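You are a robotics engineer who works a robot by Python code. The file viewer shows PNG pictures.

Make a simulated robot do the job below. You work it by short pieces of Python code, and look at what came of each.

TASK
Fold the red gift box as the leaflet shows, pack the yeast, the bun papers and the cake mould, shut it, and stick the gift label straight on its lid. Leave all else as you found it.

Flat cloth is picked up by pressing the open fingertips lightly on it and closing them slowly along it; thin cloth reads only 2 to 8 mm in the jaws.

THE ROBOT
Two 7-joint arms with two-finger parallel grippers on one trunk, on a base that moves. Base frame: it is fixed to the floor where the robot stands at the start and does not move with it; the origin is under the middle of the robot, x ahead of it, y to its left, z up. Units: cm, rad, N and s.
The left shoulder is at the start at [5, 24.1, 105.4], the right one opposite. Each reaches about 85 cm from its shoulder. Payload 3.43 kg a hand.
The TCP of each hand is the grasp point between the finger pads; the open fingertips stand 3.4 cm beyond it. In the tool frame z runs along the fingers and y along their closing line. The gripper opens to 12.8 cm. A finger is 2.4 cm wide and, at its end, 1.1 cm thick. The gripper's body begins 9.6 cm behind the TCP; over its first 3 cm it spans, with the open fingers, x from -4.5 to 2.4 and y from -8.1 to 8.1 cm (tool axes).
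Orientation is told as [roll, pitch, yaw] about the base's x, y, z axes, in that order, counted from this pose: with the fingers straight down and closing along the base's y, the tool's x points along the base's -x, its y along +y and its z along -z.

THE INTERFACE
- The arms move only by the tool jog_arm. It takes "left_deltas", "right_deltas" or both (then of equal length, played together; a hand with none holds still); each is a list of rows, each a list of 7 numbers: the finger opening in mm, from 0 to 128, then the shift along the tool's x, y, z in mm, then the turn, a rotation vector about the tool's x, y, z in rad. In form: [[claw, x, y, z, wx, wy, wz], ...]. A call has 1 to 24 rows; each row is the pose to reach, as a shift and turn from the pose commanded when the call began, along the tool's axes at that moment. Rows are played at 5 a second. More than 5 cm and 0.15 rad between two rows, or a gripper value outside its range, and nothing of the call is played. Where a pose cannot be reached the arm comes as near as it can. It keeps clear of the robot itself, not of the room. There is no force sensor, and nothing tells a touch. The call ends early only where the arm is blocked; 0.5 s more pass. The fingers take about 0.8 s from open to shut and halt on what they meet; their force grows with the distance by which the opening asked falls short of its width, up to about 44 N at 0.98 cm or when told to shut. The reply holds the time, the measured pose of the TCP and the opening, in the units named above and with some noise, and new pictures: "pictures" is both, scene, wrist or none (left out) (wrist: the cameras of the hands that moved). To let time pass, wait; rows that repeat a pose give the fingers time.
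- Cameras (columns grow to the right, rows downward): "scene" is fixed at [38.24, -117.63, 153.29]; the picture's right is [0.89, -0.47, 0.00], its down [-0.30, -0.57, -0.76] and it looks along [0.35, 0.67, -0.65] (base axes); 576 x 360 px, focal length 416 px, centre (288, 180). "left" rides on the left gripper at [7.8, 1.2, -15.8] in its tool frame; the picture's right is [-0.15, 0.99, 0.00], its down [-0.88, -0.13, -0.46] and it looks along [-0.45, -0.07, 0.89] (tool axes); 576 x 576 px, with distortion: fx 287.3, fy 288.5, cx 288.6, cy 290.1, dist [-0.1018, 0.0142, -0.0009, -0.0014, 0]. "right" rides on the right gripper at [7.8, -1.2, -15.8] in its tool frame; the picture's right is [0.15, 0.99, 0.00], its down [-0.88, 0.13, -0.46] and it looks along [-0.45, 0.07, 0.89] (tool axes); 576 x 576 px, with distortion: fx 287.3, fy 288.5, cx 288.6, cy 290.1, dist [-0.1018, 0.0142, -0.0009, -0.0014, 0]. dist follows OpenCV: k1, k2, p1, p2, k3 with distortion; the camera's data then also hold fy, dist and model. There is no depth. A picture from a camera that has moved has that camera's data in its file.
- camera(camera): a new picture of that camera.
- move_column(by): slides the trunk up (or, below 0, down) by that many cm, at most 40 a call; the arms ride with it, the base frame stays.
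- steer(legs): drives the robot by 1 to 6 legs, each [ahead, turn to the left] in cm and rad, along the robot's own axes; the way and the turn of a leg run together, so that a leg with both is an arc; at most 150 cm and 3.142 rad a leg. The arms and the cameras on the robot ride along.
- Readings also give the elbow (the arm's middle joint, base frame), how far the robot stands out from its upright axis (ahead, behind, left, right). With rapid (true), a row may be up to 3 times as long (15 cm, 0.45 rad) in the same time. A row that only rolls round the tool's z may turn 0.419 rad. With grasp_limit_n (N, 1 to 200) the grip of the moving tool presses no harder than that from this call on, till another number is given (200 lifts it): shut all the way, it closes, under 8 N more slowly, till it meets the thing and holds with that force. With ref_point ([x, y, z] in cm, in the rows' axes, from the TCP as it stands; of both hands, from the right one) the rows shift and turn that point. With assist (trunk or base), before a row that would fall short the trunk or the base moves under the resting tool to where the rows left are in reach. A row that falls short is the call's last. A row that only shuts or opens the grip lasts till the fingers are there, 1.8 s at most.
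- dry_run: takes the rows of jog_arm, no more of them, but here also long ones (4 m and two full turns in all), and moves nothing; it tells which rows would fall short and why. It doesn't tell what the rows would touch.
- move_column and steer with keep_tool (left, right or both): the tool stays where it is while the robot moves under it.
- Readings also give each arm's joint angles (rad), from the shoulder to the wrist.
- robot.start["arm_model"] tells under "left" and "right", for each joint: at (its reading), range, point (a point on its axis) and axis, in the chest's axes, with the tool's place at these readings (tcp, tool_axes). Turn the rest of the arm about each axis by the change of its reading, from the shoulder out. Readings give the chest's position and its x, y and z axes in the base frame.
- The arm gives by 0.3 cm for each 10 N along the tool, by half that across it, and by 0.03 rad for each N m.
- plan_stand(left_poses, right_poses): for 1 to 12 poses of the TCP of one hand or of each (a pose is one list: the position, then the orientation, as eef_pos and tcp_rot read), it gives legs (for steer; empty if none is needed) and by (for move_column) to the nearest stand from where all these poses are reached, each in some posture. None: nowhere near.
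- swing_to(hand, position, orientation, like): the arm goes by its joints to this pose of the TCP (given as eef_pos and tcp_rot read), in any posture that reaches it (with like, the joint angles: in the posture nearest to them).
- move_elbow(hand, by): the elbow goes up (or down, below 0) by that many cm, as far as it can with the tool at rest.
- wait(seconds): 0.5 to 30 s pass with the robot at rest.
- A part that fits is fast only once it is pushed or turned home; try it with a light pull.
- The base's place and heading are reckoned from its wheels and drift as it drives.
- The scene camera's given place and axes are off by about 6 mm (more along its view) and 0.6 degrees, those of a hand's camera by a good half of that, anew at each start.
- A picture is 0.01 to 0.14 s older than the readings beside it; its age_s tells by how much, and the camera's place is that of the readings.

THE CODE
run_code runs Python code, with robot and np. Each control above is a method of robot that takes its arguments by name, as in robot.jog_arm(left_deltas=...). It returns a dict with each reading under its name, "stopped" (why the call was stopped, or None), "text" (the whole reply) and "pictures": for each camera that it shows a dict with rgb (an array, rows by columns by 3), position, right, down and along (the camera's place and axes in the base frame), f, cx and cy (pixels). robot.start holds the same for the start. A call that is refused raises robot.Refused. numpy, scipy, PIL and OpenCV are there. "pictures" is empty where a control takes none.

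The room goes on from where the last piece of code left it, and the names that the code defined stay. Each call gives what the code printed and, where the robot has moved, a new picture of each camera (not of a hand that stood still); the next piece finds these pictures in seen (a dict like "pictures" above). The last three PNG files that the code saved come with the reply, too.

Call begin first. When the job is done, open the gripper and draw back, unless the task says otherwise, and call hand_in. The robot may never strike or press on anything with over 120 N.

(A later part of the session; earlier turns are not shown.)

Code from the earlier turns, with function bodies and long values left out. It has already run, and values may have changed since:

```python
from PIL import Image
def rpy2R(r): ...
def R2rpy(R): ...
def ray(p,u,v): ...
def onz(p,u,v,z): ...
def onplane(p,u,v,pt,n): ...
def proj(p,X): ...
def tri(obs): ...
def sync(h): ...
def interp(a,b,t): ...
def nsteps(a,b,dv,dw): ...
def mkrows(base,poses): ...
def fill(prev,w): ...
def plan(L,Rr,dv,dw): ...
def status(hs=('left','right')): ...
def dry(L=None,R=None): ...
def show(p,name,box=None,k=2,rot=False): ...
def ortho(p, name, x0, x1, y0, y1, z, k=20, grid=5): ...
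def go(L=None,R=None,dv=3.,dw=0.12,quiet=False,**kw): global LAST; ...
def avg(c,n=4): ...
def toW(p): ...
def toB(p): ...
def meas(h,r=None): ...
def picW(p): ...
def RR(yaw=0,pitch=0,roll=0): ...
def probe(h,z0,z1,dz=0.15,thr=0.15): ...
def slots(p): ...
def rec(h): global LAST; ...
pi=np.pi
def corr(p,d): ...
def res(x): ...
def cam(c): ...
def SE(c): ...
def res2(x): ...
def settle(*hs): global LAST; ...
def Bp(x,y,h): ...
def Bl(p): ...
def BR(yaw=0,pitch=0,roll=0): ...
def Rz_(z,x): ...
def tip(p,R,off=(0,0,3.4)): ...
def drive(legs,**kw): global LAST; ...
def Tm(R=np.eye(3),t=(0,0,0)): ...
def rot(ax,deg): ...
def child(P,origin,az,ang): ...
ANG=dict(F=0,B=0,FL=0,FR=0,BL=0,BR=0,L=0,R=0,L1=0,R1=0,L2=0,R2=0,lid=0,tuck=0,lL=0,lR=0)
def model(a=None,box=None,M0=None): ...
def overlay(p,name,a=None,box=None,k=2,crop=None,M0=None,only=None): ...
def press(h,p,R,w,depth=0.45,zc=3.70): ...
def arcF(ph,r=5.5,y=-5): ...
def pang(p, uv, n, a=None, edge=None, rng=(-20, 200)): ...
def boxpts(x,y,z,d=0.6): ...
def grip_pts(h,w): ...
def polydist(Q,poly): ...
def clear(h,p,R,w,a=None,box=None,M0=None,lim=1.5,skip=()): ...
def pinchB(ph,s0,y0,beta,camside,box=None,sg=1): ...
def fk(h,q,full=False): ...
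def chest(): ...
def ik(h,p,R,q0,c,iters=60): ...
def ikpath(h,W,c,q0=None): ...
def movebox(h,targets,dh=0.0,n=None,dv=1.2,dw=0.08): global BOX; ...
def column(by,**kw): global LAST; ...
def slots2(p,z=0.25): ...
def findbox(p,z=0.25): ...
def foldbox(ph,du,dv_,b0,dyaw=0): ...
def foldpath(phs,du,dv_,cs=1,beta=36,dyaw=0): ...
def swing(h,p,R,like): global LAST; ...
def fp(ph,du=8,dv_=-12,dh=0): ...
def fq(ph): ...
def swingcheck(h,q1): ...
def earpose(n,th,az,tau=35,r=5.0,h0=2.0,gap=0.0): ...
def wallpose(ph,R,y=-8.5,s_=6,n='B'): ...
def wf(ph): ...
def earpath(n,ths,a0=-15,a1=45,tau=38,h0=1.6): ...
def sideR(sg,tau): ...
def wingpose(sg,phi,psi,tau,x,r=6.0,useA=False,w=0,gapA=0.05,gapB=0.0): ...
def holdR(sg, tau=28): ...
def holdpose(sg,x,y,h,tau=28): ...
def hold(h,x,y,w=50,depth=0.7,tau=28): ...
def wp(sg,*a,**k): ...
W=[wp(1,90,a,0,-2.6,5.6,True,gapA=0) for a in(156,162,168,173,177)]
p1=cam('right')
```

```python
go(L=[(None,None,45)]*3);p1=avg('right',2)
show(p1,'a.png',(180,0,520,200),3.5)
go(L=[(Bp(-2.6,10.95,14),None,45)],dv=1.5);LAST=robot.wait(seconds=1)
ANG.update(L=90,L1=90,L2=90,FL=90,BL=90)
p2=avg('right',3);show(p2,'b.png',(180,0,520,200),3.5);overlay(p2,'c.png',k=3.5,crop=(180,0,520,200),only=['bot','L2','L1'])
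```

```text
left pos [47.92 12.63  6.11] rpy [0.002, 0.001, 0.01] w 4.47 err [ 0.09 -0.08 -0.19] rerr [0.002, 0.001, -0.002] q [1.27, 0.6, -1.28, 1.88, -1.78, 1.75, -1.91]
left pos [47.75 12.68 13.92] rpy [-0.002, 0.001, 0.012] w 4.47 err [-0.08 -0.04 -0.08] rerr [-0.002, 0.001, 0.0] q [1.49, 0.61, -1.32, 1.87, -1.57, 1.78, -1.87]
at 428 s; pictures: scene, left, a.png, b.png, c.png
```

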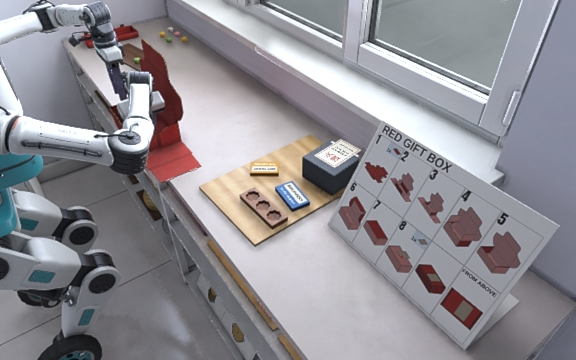

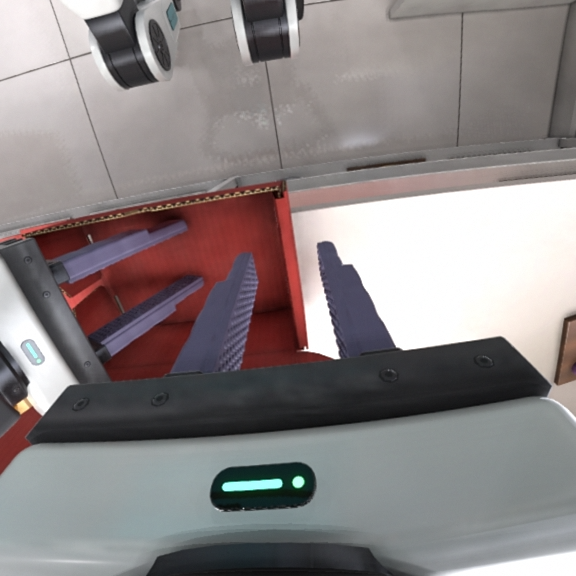

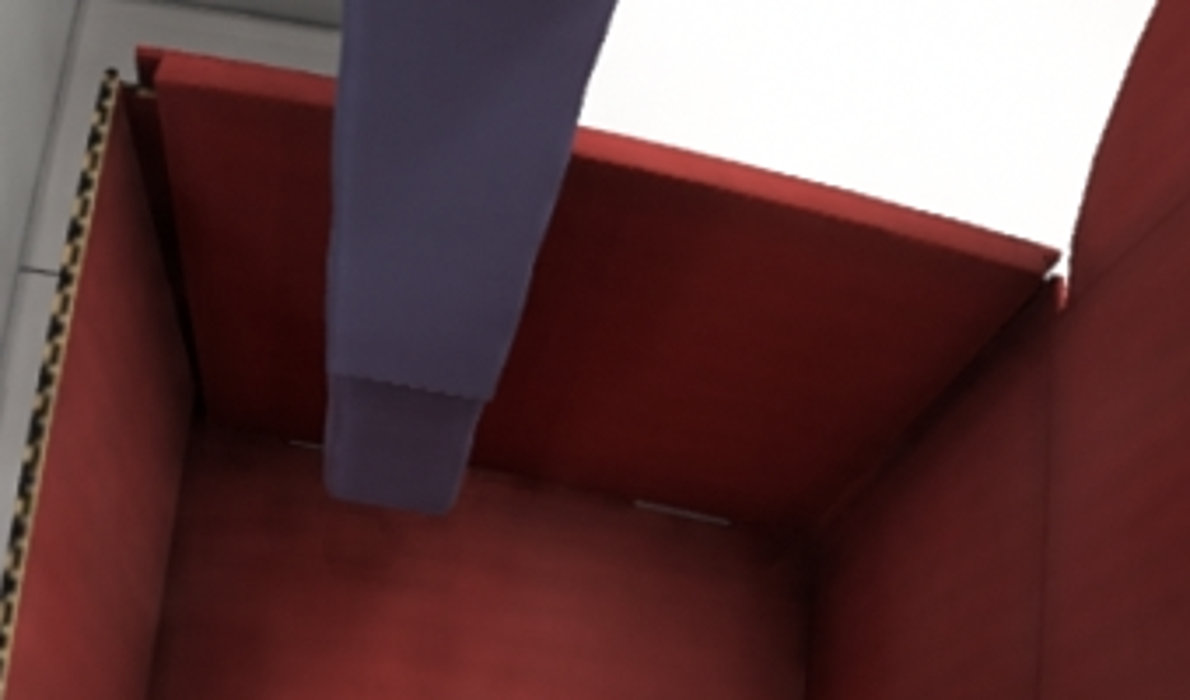

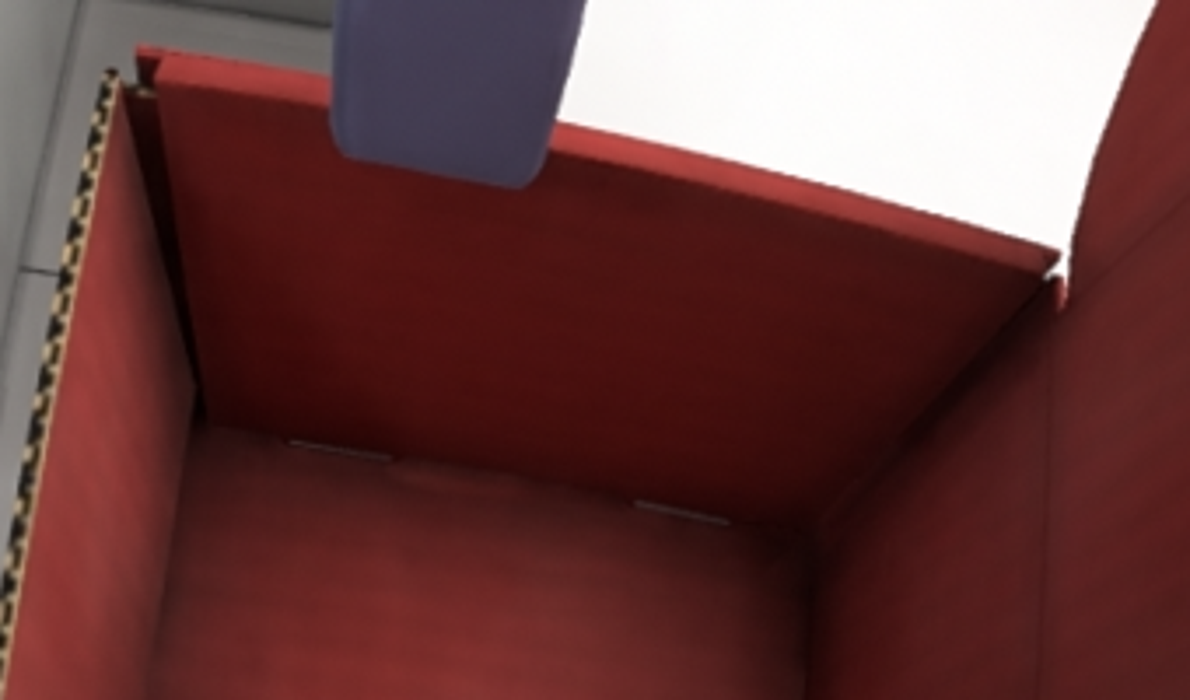

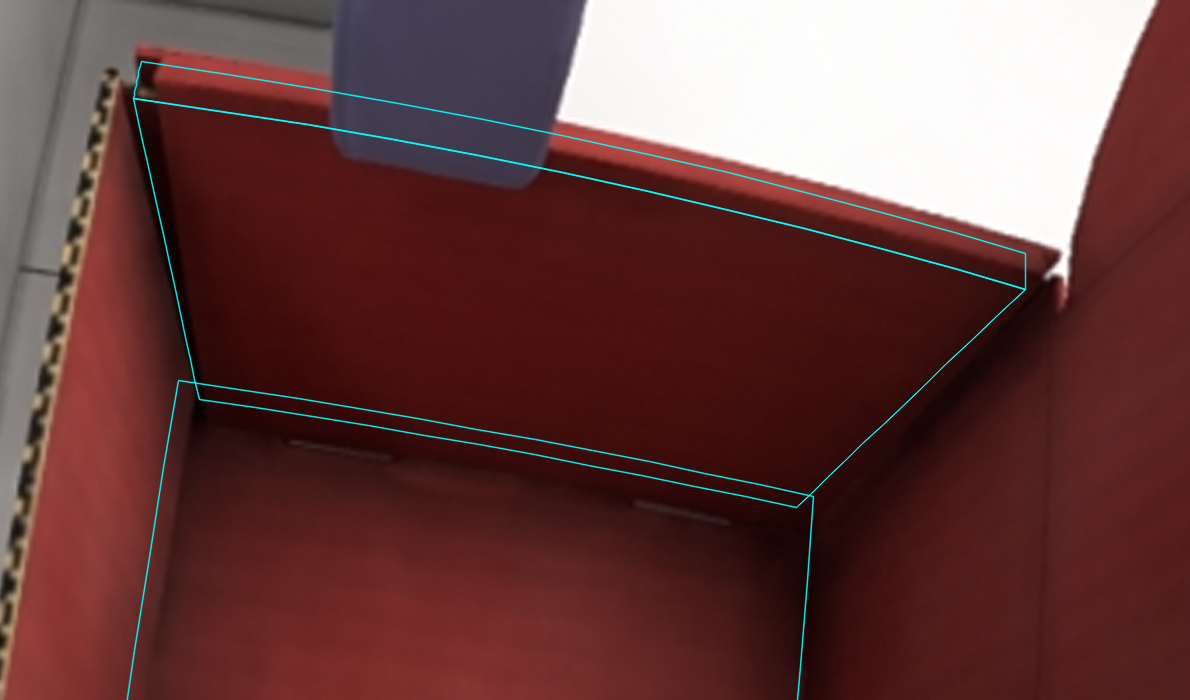

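```python
def c2(x,y,k=3.5,o=(180,0)): return (x/k+o[0]-0.5,y/k+o[1]-0.5)
for nm,xy in[('slot inner edge a',(278,422)),('slot inner edge b',(412,443)),('stripe now',(292,442)),('stripe now',(390,459)),('stripe2 now',(637,503)),('stripe2 now',(729,523)),('stripe2 squeezed',(637,479)),('stripe2 w0.95',(638,488))]:
    print(nm,Bl(onz(p2,*c2(*xy),0.3)))
im=p2['rgb'][100:165,230:410].astype(float);im=np.clip((im/255)**0.6*330,0,255).astype(np.uint8)
Image.fromarray(im).resize((1440,520),Image.BICUBIC).save('a.png')
```

```text
slot inner edge a [-4.97 10.57  0.3 ]
slot inner edge b [-2.04 10.59  0.3 ]
stripe now [-4.61 10.16  0.3 ]
stripe now [-2.47 10.14  0.3 ]
stripe2 now [ 3.08 10.15  0.3 ]
stripe2 now [ 5.24 10.12  0.3 ]
stripe2 squeezed [ 3.02 10.72  0.3 ]
stripe2 w0.95 [ 3.07 10.51  0.3 ]
at 428 s; pictures: a.png
```

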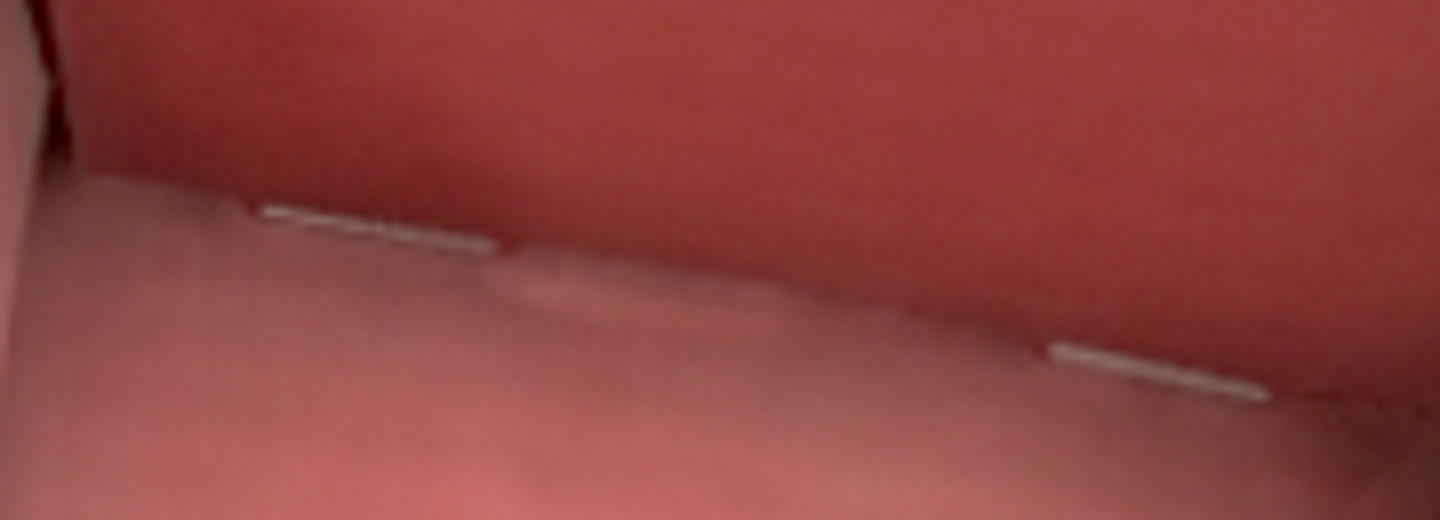

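```python
def tabs(name,c='right',box=(230,100,410,165),k=6):
    p=avg(c,2);im=p['rgb'][box[1]:box[3],box[0]:box[2]].astype(float);im=np.clip((im/255)**0.6*330,0,255).astype(np.uint8)
    im=Image.fromarray(im).resize((im.shape[1]*k,im.shape[0]*k),Image.BICUBIC)
    if name: im.save(name)
    return np.array(im)
go(L=[(Bp(-0.3,10.9,12),None,26),(Bp(-0.3,10.9,5.9),None,26)],dv=1.5,quiet=True);settle('left')
go(L=[(Bp(-0.3,10.95,5.9),sideR(1,0),14)]*2,dv=0.3)
go(L=[(Bp(-0.3,10.95,6.0),None,0)]*3,dv=0.3);ims=[tabs(None)]
go(L=[(None,None,3)]*2,grasp_limit_n=25)
for h in(5.5,5.0,4.6):
    go(L=[(Bp(-0.3,10.95,h),)]*2,dv=0.2);ims.append(tabs(None))
Image.fromarray(np.vstack(ims)).save('a.png')
```

```text
left pos [50.1  12.71  6.05] rpy [0.0, -0.001, 0.015] w 1.24 err [-0.03 -0.03  0.15] rerr [0.0, -0.001, 0.003] q [1.36, 0.58, -1.41, 1.77, -1.73, 1.65, -1.96]
left pos [50.36 12.83  5.87] rpy [0.006, 0.002, 0.013] w 0.84 err [ 0.23  0.09 -0.13] rerr [0.006, 0.002, 0.001] q [1.37, 0.58, -1.41, 1.77, -1.73, 1.66, -1.96]
left pos [50.37 12.83  5.87] rpy [0.006, 0.002, 0.013] w 0.84 err [ 0.24  0.08 -0.13] rerr [0.006, 0.002, 0.001] q [1.37, 0.58, -1.41, 1.77, -1.73, 1.66, -1.96]
left pos [50.34 12.81  5.87] rpy [0.006, 0.001, 0.011] w 0.84 err [0.21 0.07 0.37] rerr [0.006, 0.001, -0.001] q [1.36, 0.58, -1.41, 1.77, -1.73, 1.66, -1.96]
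left pos [50.34 12.81  5.87] rpy [0.006, 0.001, 0.011] w 0.84 err [0.21 0.07 0.87] rerr [0.006, 0.001, -0.001] q [1.36, 0.58, -1.41, 1.76, -1.73, 1.66, -1.97]
left pos [50.46 12.79  5.88] rpy [0.002, -0.005, 0.008] w 0.88 err [0.33 0.04 1.28] rerr [0.002, -0.005, -0.004] q [1.36, 0.58, -1.41, 1.76, -1.73, 1.65, -1.97]
at 436 s; pictures: scene, left, a.png
```

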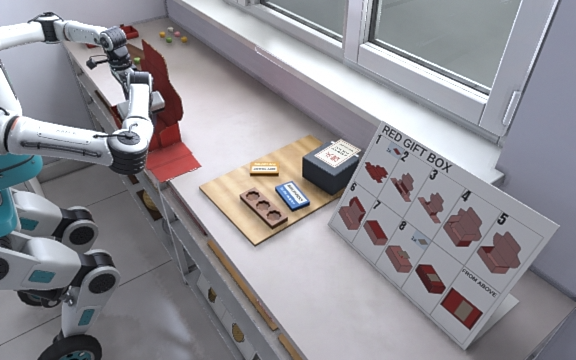

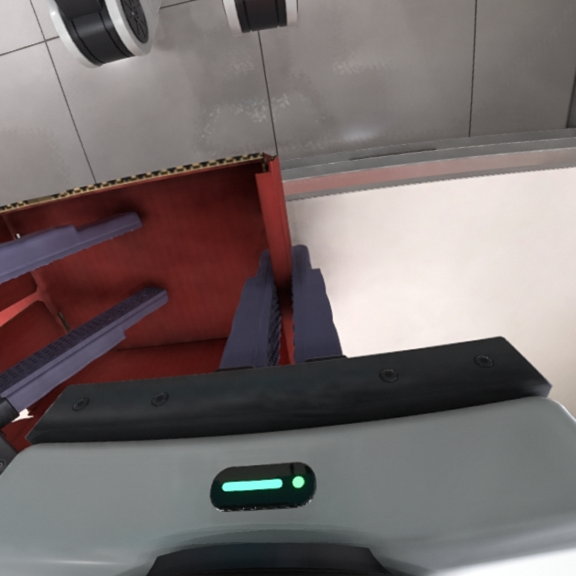

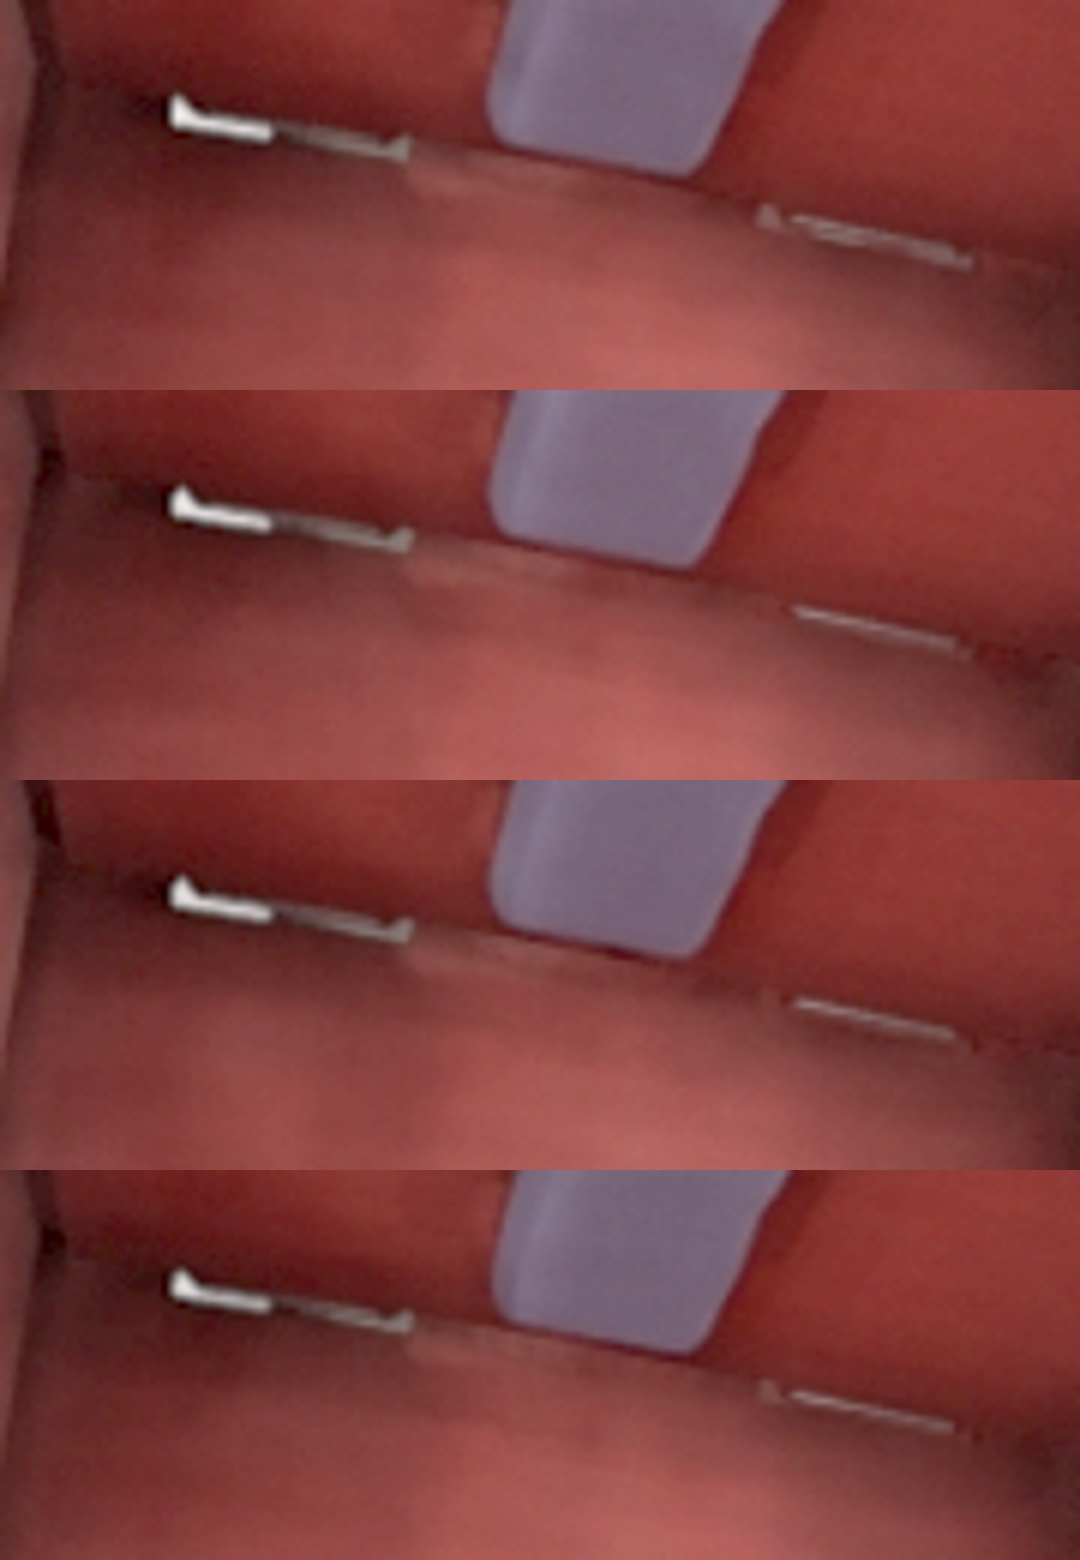

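```python
ims=[]
go(L=[(Bp(-0.3,10.95,4.8),None,0)]*2,dv=0.2,grasp_limit_n=25)
for f_ in(18,13,9):
    go(L=[(None,None,0)]*3,grasp_limit_n=f_);ims.append(tabs(None))
Image.fromarray(np.vstack(ims)).save('a.png')
```

```text
left pos [50.47 12.78  5.86] rpy [0.004, -0.005, 0.008] w 0.88 err [0.34 0.03 1.06] rerr [0.004, -0.005, -0.004] q [1.36, 0.58, -1.41, 1.77, -1.74, 1.65, -1.96]
left pos [50.47 12.78  5.86] rpy [0.004, -0.005, 0.008] w 0.88 err [0.34 0.03 1.06] rerr [0.004, -0.005, -0.004] q [1.36, 0.58, -1.41, 1.77, -1.74, 1.65, -1.96]
left pos [50.47 12.78  5.86] rpy [0.004, -0.005, 0.008] w 0.88 err [0.34 0.03 1.06] rerr [0.004, -0.005, -0.004] q [1.36, 0.58, -1.41, 1.77, -1.74, 1.65, -1.96]
left pos [50.48 12.78  5.86] rpy [0.004, -0.005, 0.008] w 0.88 err [0.35 0.03 1.06] rerr [0.004, -0.005, -0.004] q [1.36, 0.58, -1.41, 1.77, -1.74, 1.65, -1.96]
at 438 s; pictures: scene, a.png
```

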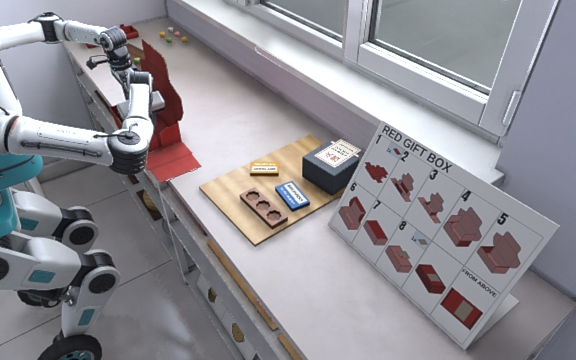

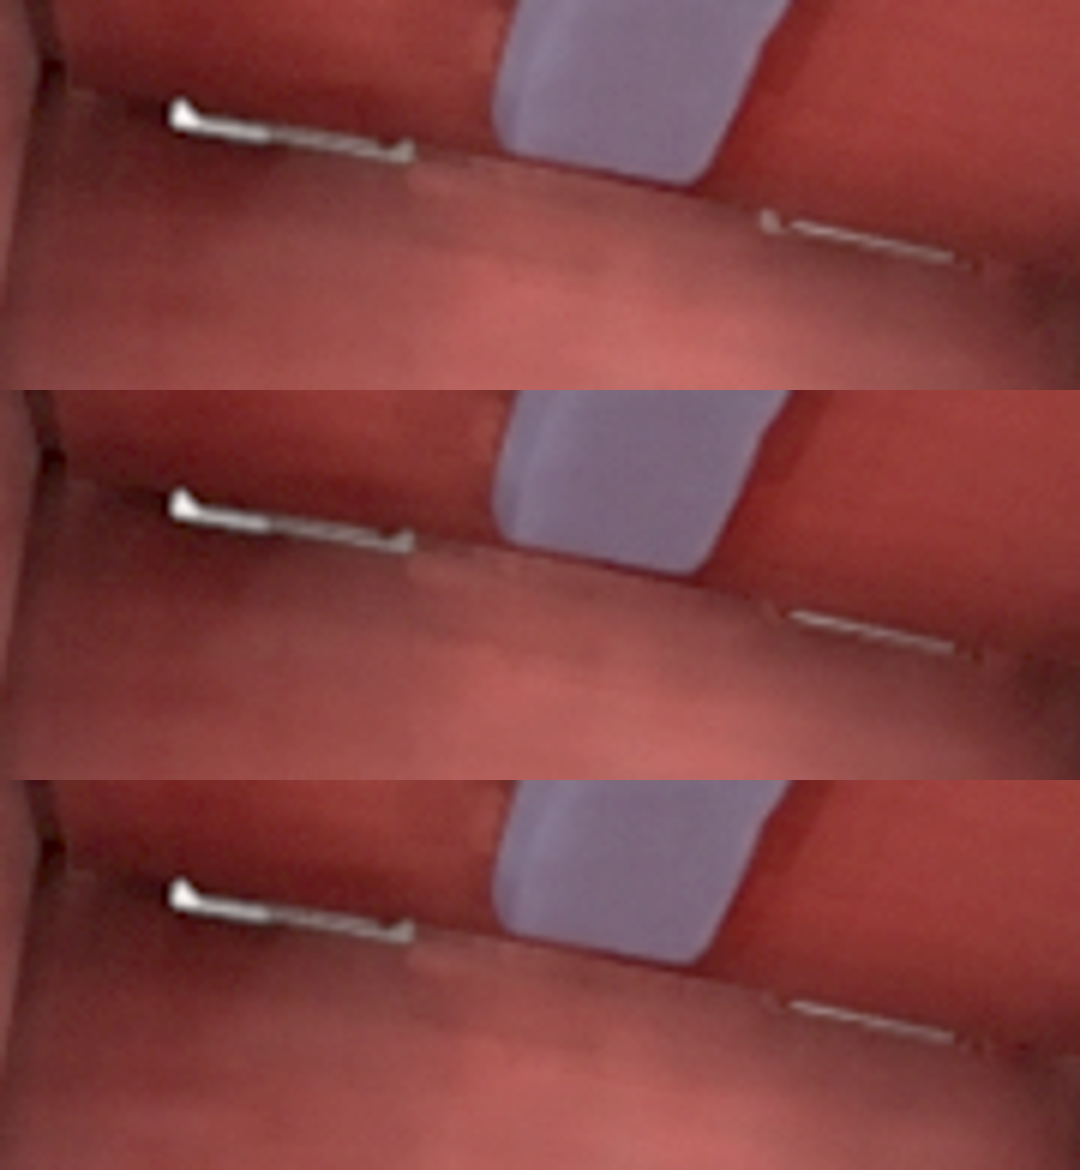

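```python
ims=[]
for w in(5,8):
    go(L=[(None,None,w)]*3,grasp_limit_n=200);ims.append(tabs(None))
Image.fromarray(np.vstack(ims)).save('a.png')
```

```text
left pos [50.48 12.77  5.86] rpy [0.004, -0.005, 0.008] w 0.88 err [0.35 0.02 1.06] rerr [0.004, -0.005, -0.004] q [1.36, 0.58, -1.41, 1.77, -1.74, 1.65, -1.96]
left pos [50.48 12.77  5.86] rpy [0.004, -0.005, 0.008] w 0.88 err [0.35 0.02 1.06] rerr [0.004, -0.005, -0.004] q [1.36, 0.58, -1.41, 1.77, -1.74, 1.65, -1.96]
at 440 s; pictures: scene, a.png
```

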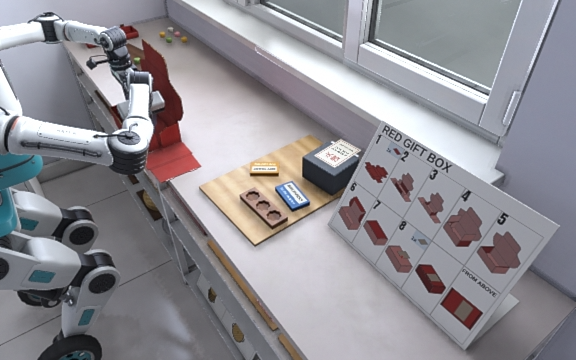

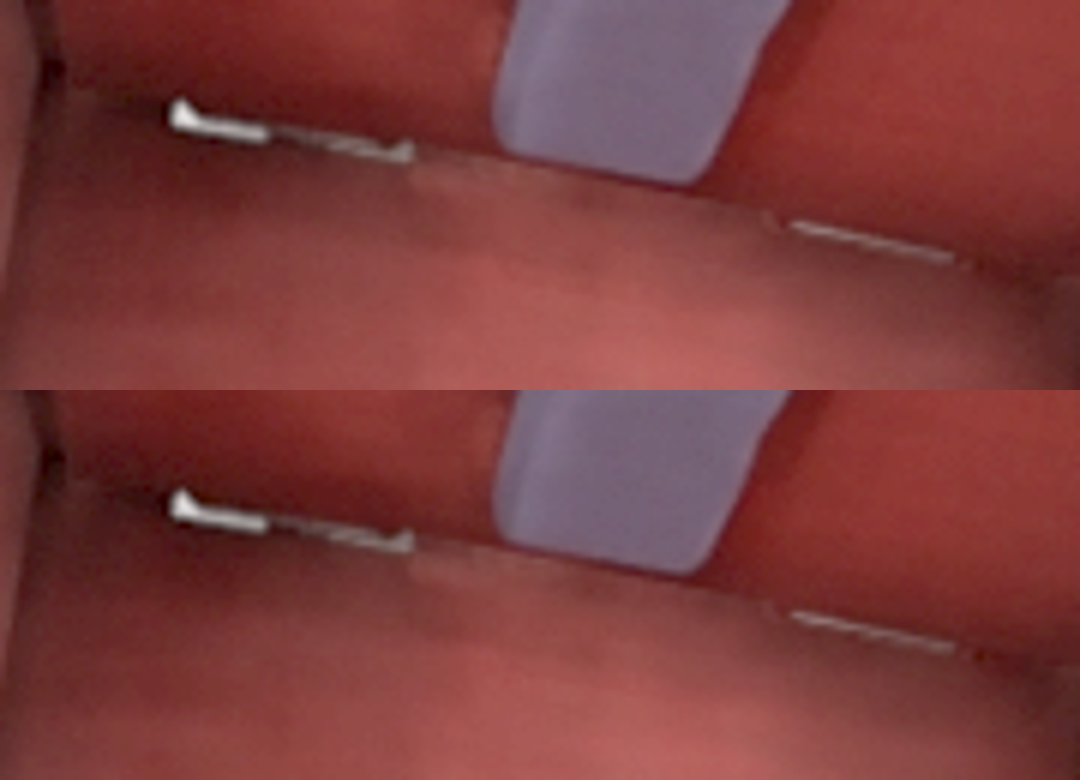

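```python
ims=[]
for w in(11,15):
    go(L=[(None,None,w)]*3);ims.append(tabs(None))
Image.fromarray(np.vstack(ims)).save('a.png')
```

```text
left pos [50.6  12.72  4.91] rpy [0.004, -0.005, 0.013] w 1.12 err [ 0.47 -0.02  0.11] rerr [0.004, -0.005, 0.001] q [1.35, 0.58, -1.42, 1.76, -1.75, 1.63, -1.96]
left pos [50.55 12.51  4.85] rpy [0.004, -0.006, 0.013] w 1.53 err [ 0.43 -0.23  0.05] rerr [0.004, -0.006, 0.001] q [1.35, 0.58, -1.42, 1.76, -1.75, 1.63, -1.96]
at 442 s; pictures: scene, left, a.png
```

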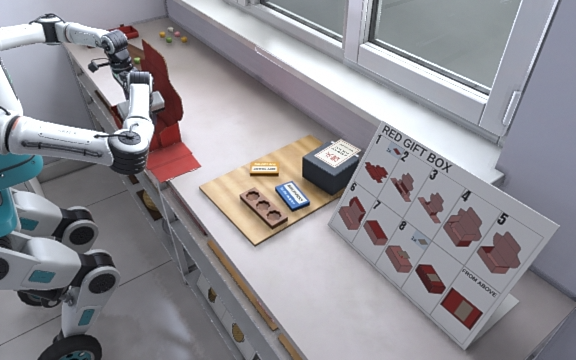

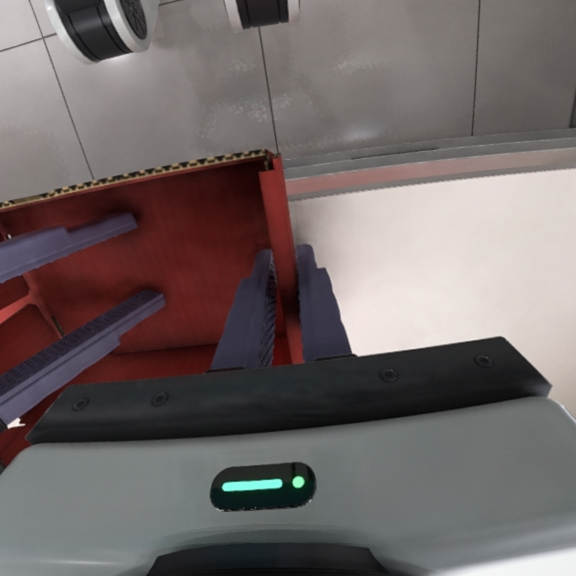

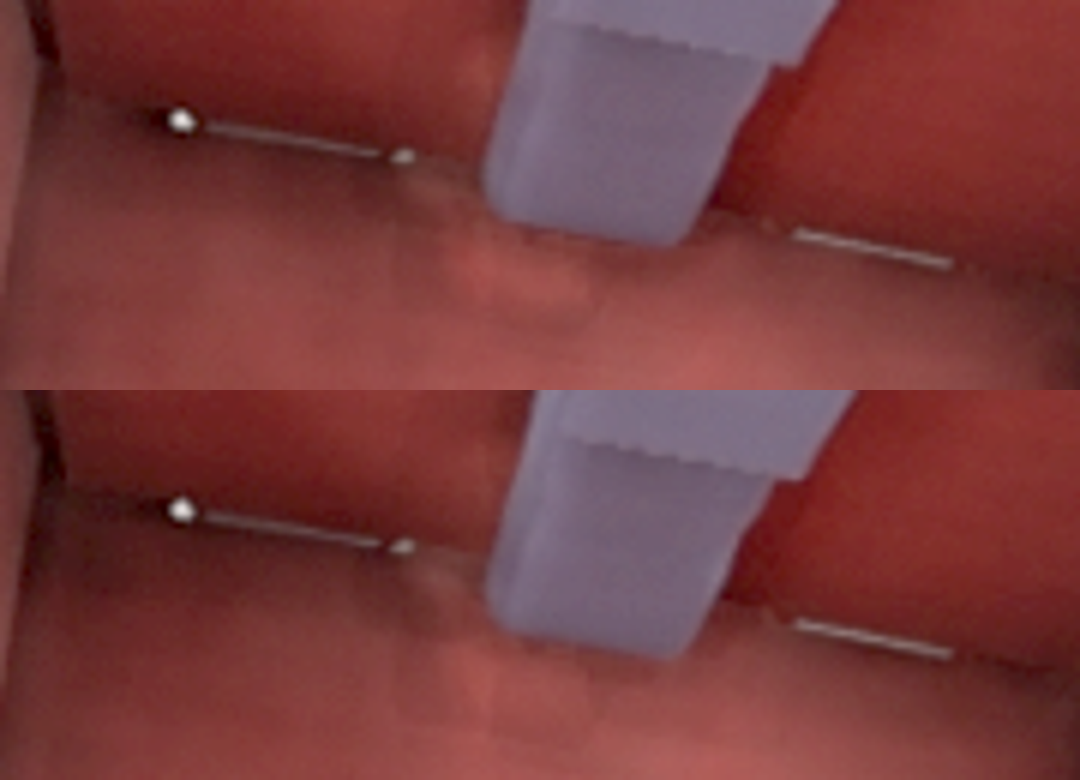

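```python
go(L=[(None,None,35)]*3,quiet=True);ims=[tabs(None)]
go(L=[(Bp(-1,10.95,14),None,35)],dv=1.5);LAST=robot.wait(seconds=1);ims.append(tabs(None))
Image.fromarray(np.vstack(ims)).save('a.png');show(cam('right'),'b.png',(180,0,520,200),3.5)
```

```text
left pos [50.01 12.8  14.13] rpy [-0.002, -0.001, 0.013] w 3.54 err [0.58 0.06 0.13] rerr [-0.002, -0.001, 0.001] q [1.5, 0.58, -1.32, 1.78, -1.59, 1.79, -1.93]
at 446 s; pictures: scene, left, a.png, b.png
```

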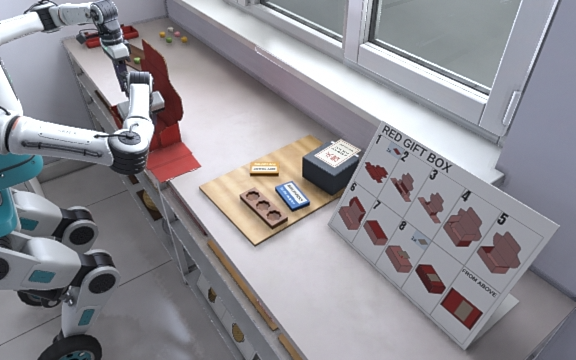

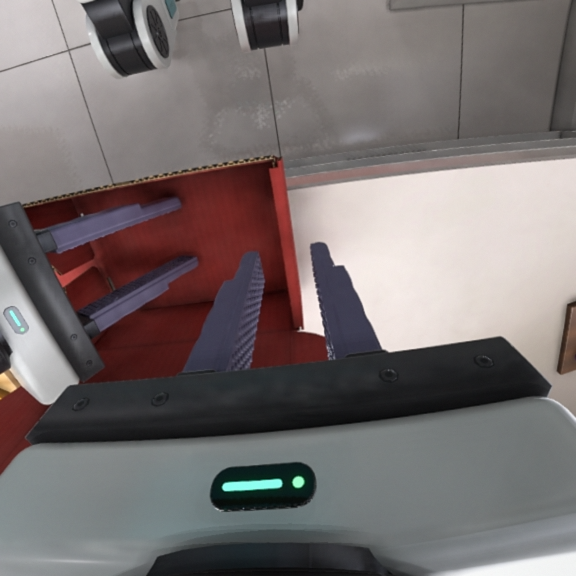

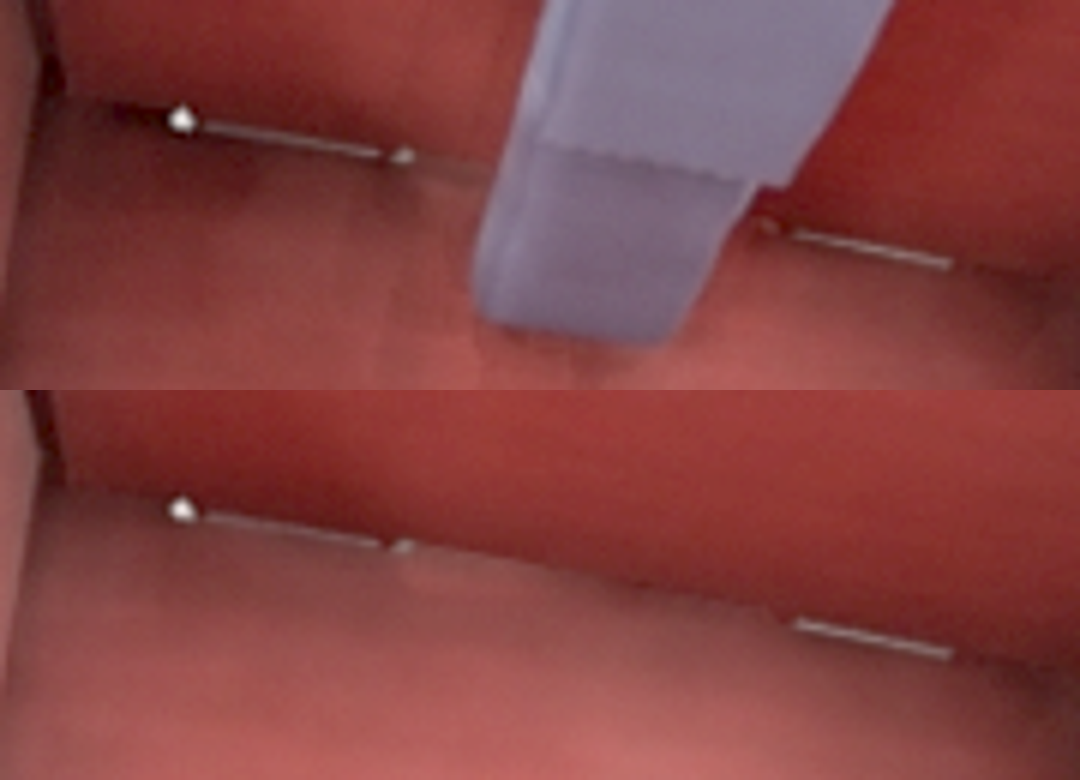

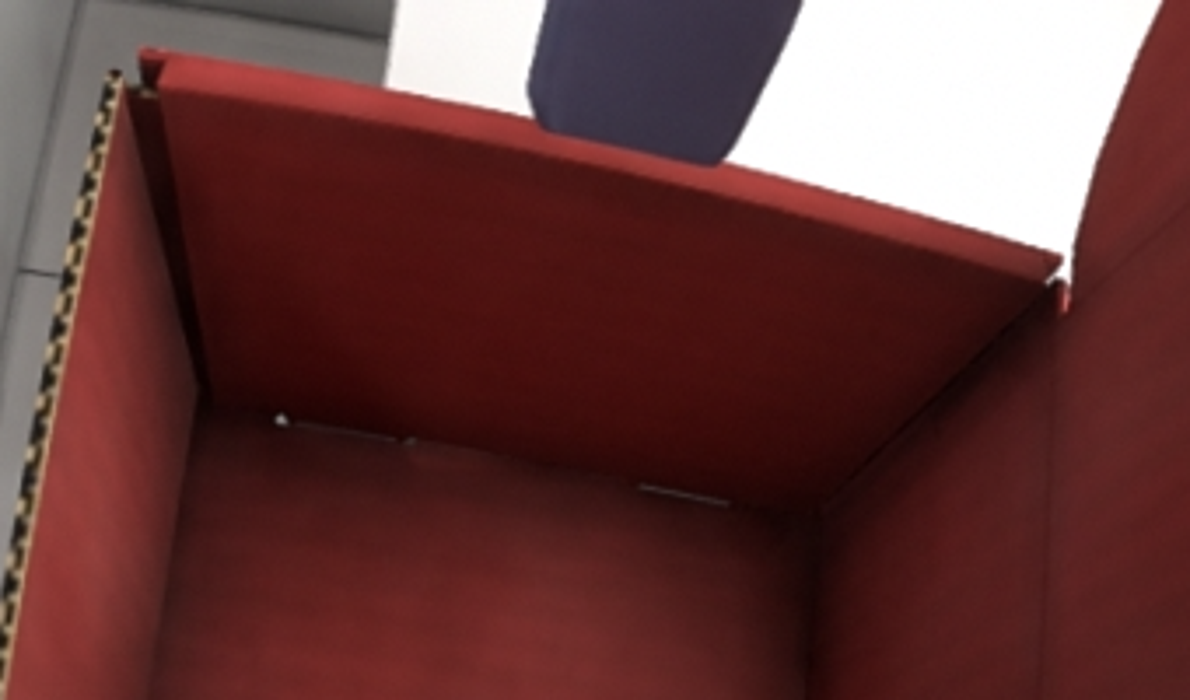

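```python
go(L=[(Bp(-1,10.5,14),BR(pi/2*0.0),0)],quiet=True)
r=dry(L=[(Bp(-1,10.0,14),BR(0))]);settle('left')
ims=[tabs(None)]
go(L=[(Bp(-0.5,10.0,12.0),BR(0),0)],dv=1)
for h in(11.6,11.3,11.0,10.7):
    go(L=[(Bp(-0.5,10.0,h),)],dv=0.2)
ims.append(tabs(None));p1=cam('right')
go(L=[(Bp(-0.5,10.0,13.5),)],dv=1);ims.append(tabs(None))
Image.fromarray(np.vstack(ims)).save('a.png');show(p1,'b.png',(180,0,520,200),3.5)
```

```text
every row is in reach
left pos [49.72 11.9  12.14] rpy [0.003, 0.003, 0.013] w 0.0 err [-0.22  0.11  0.14] rerr [0.003, 0.003, 0.001] q [1.47, 0.56, -1.34, 1.78, -1.62, 1.76, -1.91]
left pos [49.62 11.86 11.89] rpy [0.003, 0.003, 0.013] w 0.0 err [-0.32  0.06  0.29] rerr [0.003, 0.003, 0.001] q [1.46, 0.56, -1.35, 1.78, -1.62, 1.76, -1.91]
left pos [49.74 11.73 11.41] rpy [0.003, 0.003, 0.013] w 0.0 err [-0.2  -0.06  0.11] rerr [0.003, 0.003, 0.001] q [1.45, 0.56, -1.35, 1.78, -1.63, 1.75, -1.92]
left pos [49.74 11.8  11.31] rpy [0.003, 0.001, 0.013] w 0.0 err [-0.2   0.01  0.31] rerr [0.003, 0.001, 0.001] q [1.45, 0.56, -1.35, 1.78, -1.64, 1.75, -1.92]
left pos [49.55 11.69 11.18] rpy [0.006, 0.001, 0.013] w 0.0 err [-0.39 -0.1   0.48] rerr [0.006, 0.001, 0.001] q [1.45, 0.56, -1.35, 1.78, -1.64, 1.75, -1.92]
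left pos [49.85 11.69 13.71] rpy [0.004, 0.003, 0.013] w 0.0 err [-0.09 -0.11  0.21] rerr [0.004, 0.003, 0.001] q [1.49, 0.55, -1.32, 1.77, -1.6, 1.79, -1.91]
at 452 s; pictures: scene, left, a.png, b.png
```

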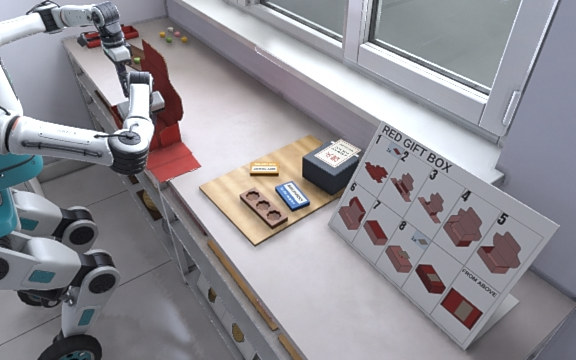

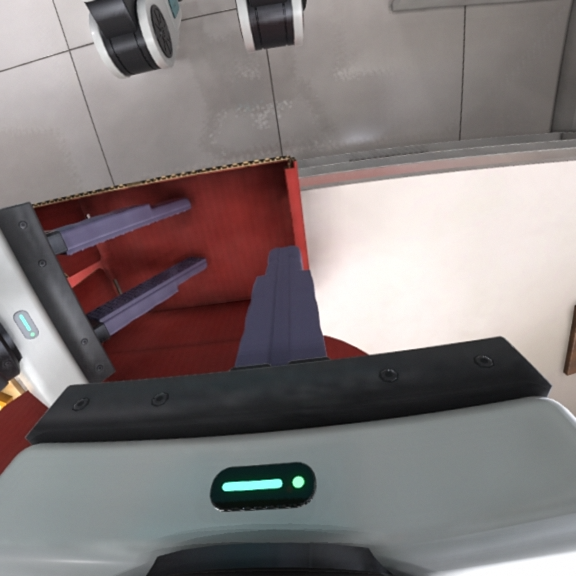

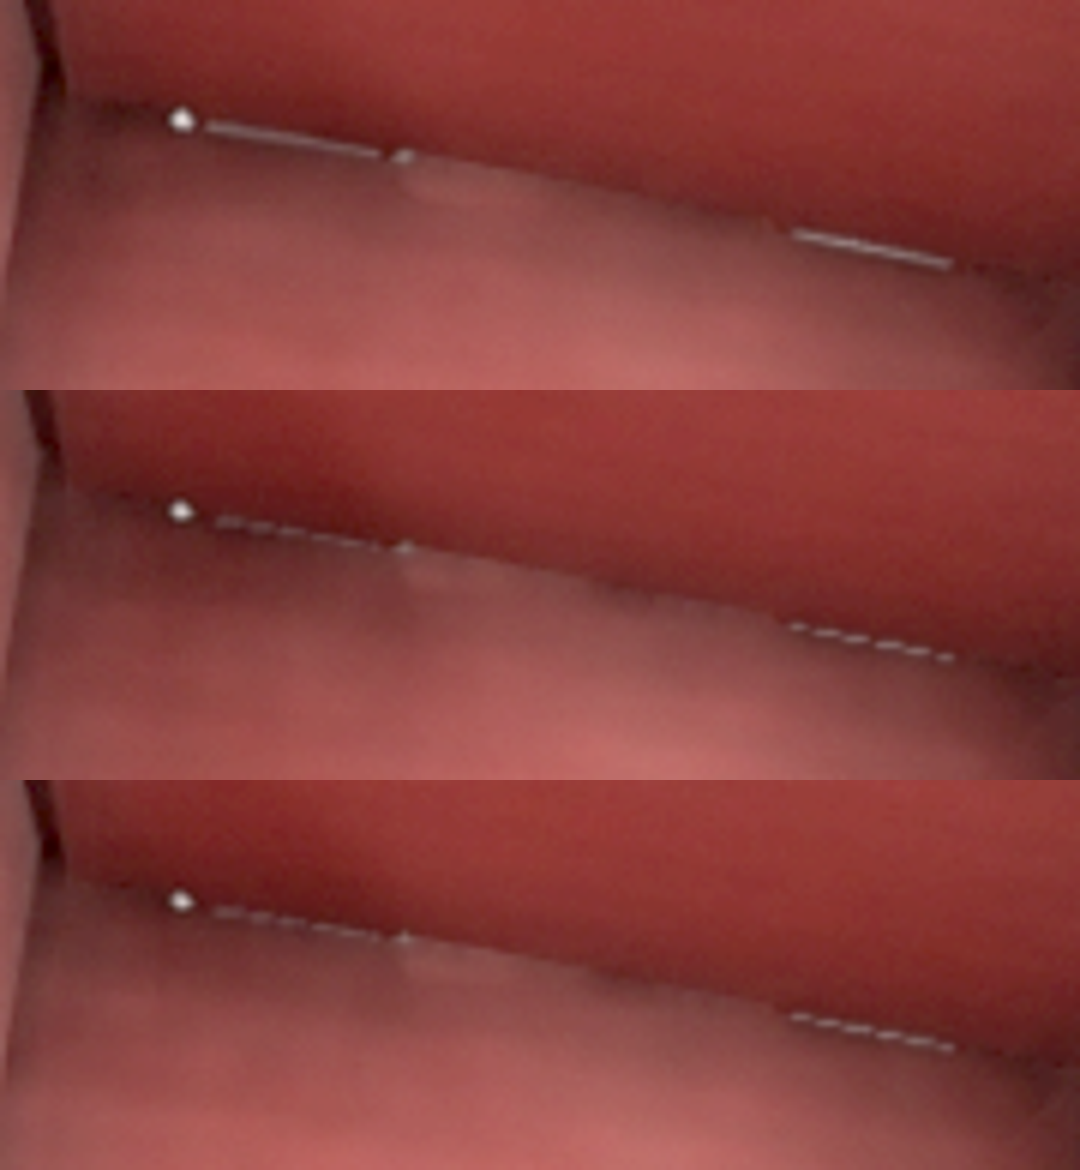

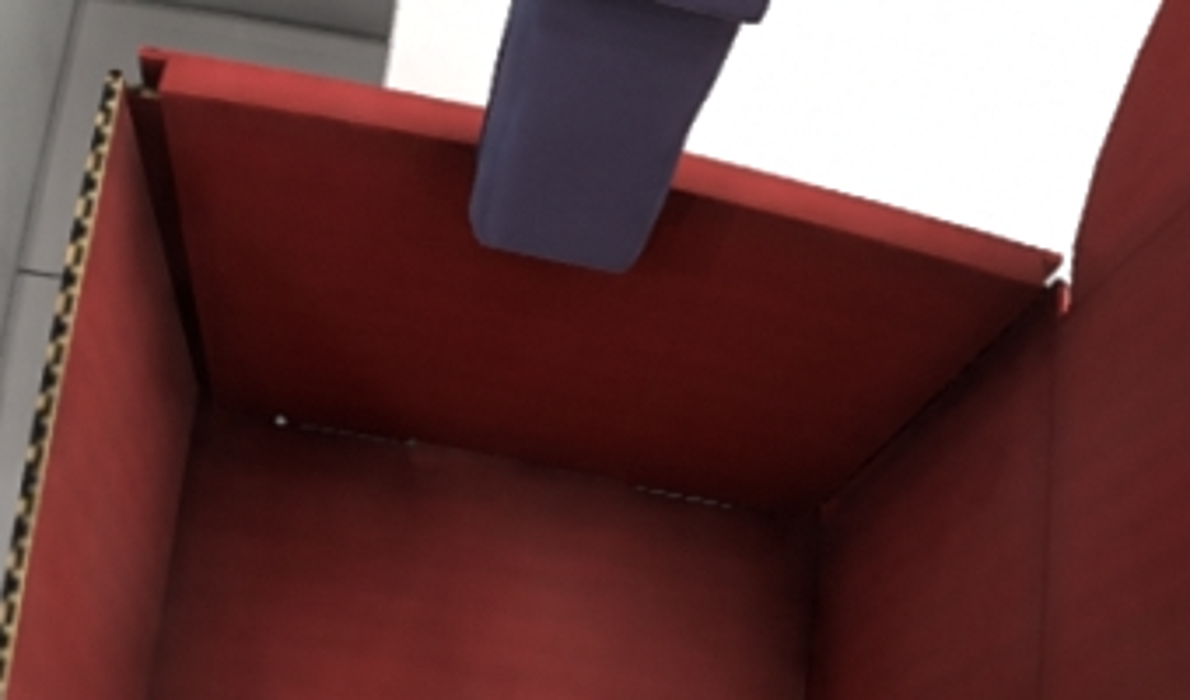

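```python
go(L=[(Bp(-0.3,10.15,11.8),)],dv=1,quiet=True)
for h in(11.0,10.6,10.3,10.0):
    go(L=[(Bp(-0.3,10.15,h),)],dv=0.2)
ims=[tabs(None)];p1=cam('right')
go(L=[(Bp(-0.5,10.0,13.5),)],dv=1);ims.append(tabs(None))
Image.fromarray(np.vstack(ims)).save('a.png');show(p1,'b.png',(180,0,520,200),3.5)
```

```text
left pos [49.86 11.79 11.33] rpy [0.004, 0.001, 0.013] w 0.0 err [-0.28 -0.16  0.33] rerr [0.004, 0.001, 0.001] q [1.45, 0.56, -1.35, 1.78, -1.64, 1.75, -1.92]
left pos [49.87 11.78 11.22] rpy [0.004, 0.001, 0.013] w 0.0 err [-0.27 -0.16  0.62] rerr [0.004, 0.001, 0.001] q [1.45, 0.56, -1.35, 1.78, -1.64, 1.74, -1.92]
left pos [49.8  11.9  11.13] rpy [0.004, 0.001, 0.013] w 0.0 err [-0.34 -0.04  0.83] rerr [0.004, 0.001, 0.001] q [1.45, 0.56, -1.35, 1.78, -1.64, 1.74, -1.92]
left pos [49.95 11.89 11.12] rpy [0.006, -0.004, 0.014] w 0.0 err [-0.19 -0.06  1.12] rerr [0.006, -0.004, 0.002] q [1.45, 0.56, -1.35, 1.78, -1.65, 1.74, -1.92]
left pos [49.63 11.75 13.54] rpy [0.002, 0.002, 0.014] w 0.0 err [-0.31 -0.04  0.04] rerr [0.002, 0.002, 0.002] q [1.49, 0.55, -1.32, 1.78, -1.6, 1.79, -1.91]
at 458 s; pictures: scene, a.png, b.png
```

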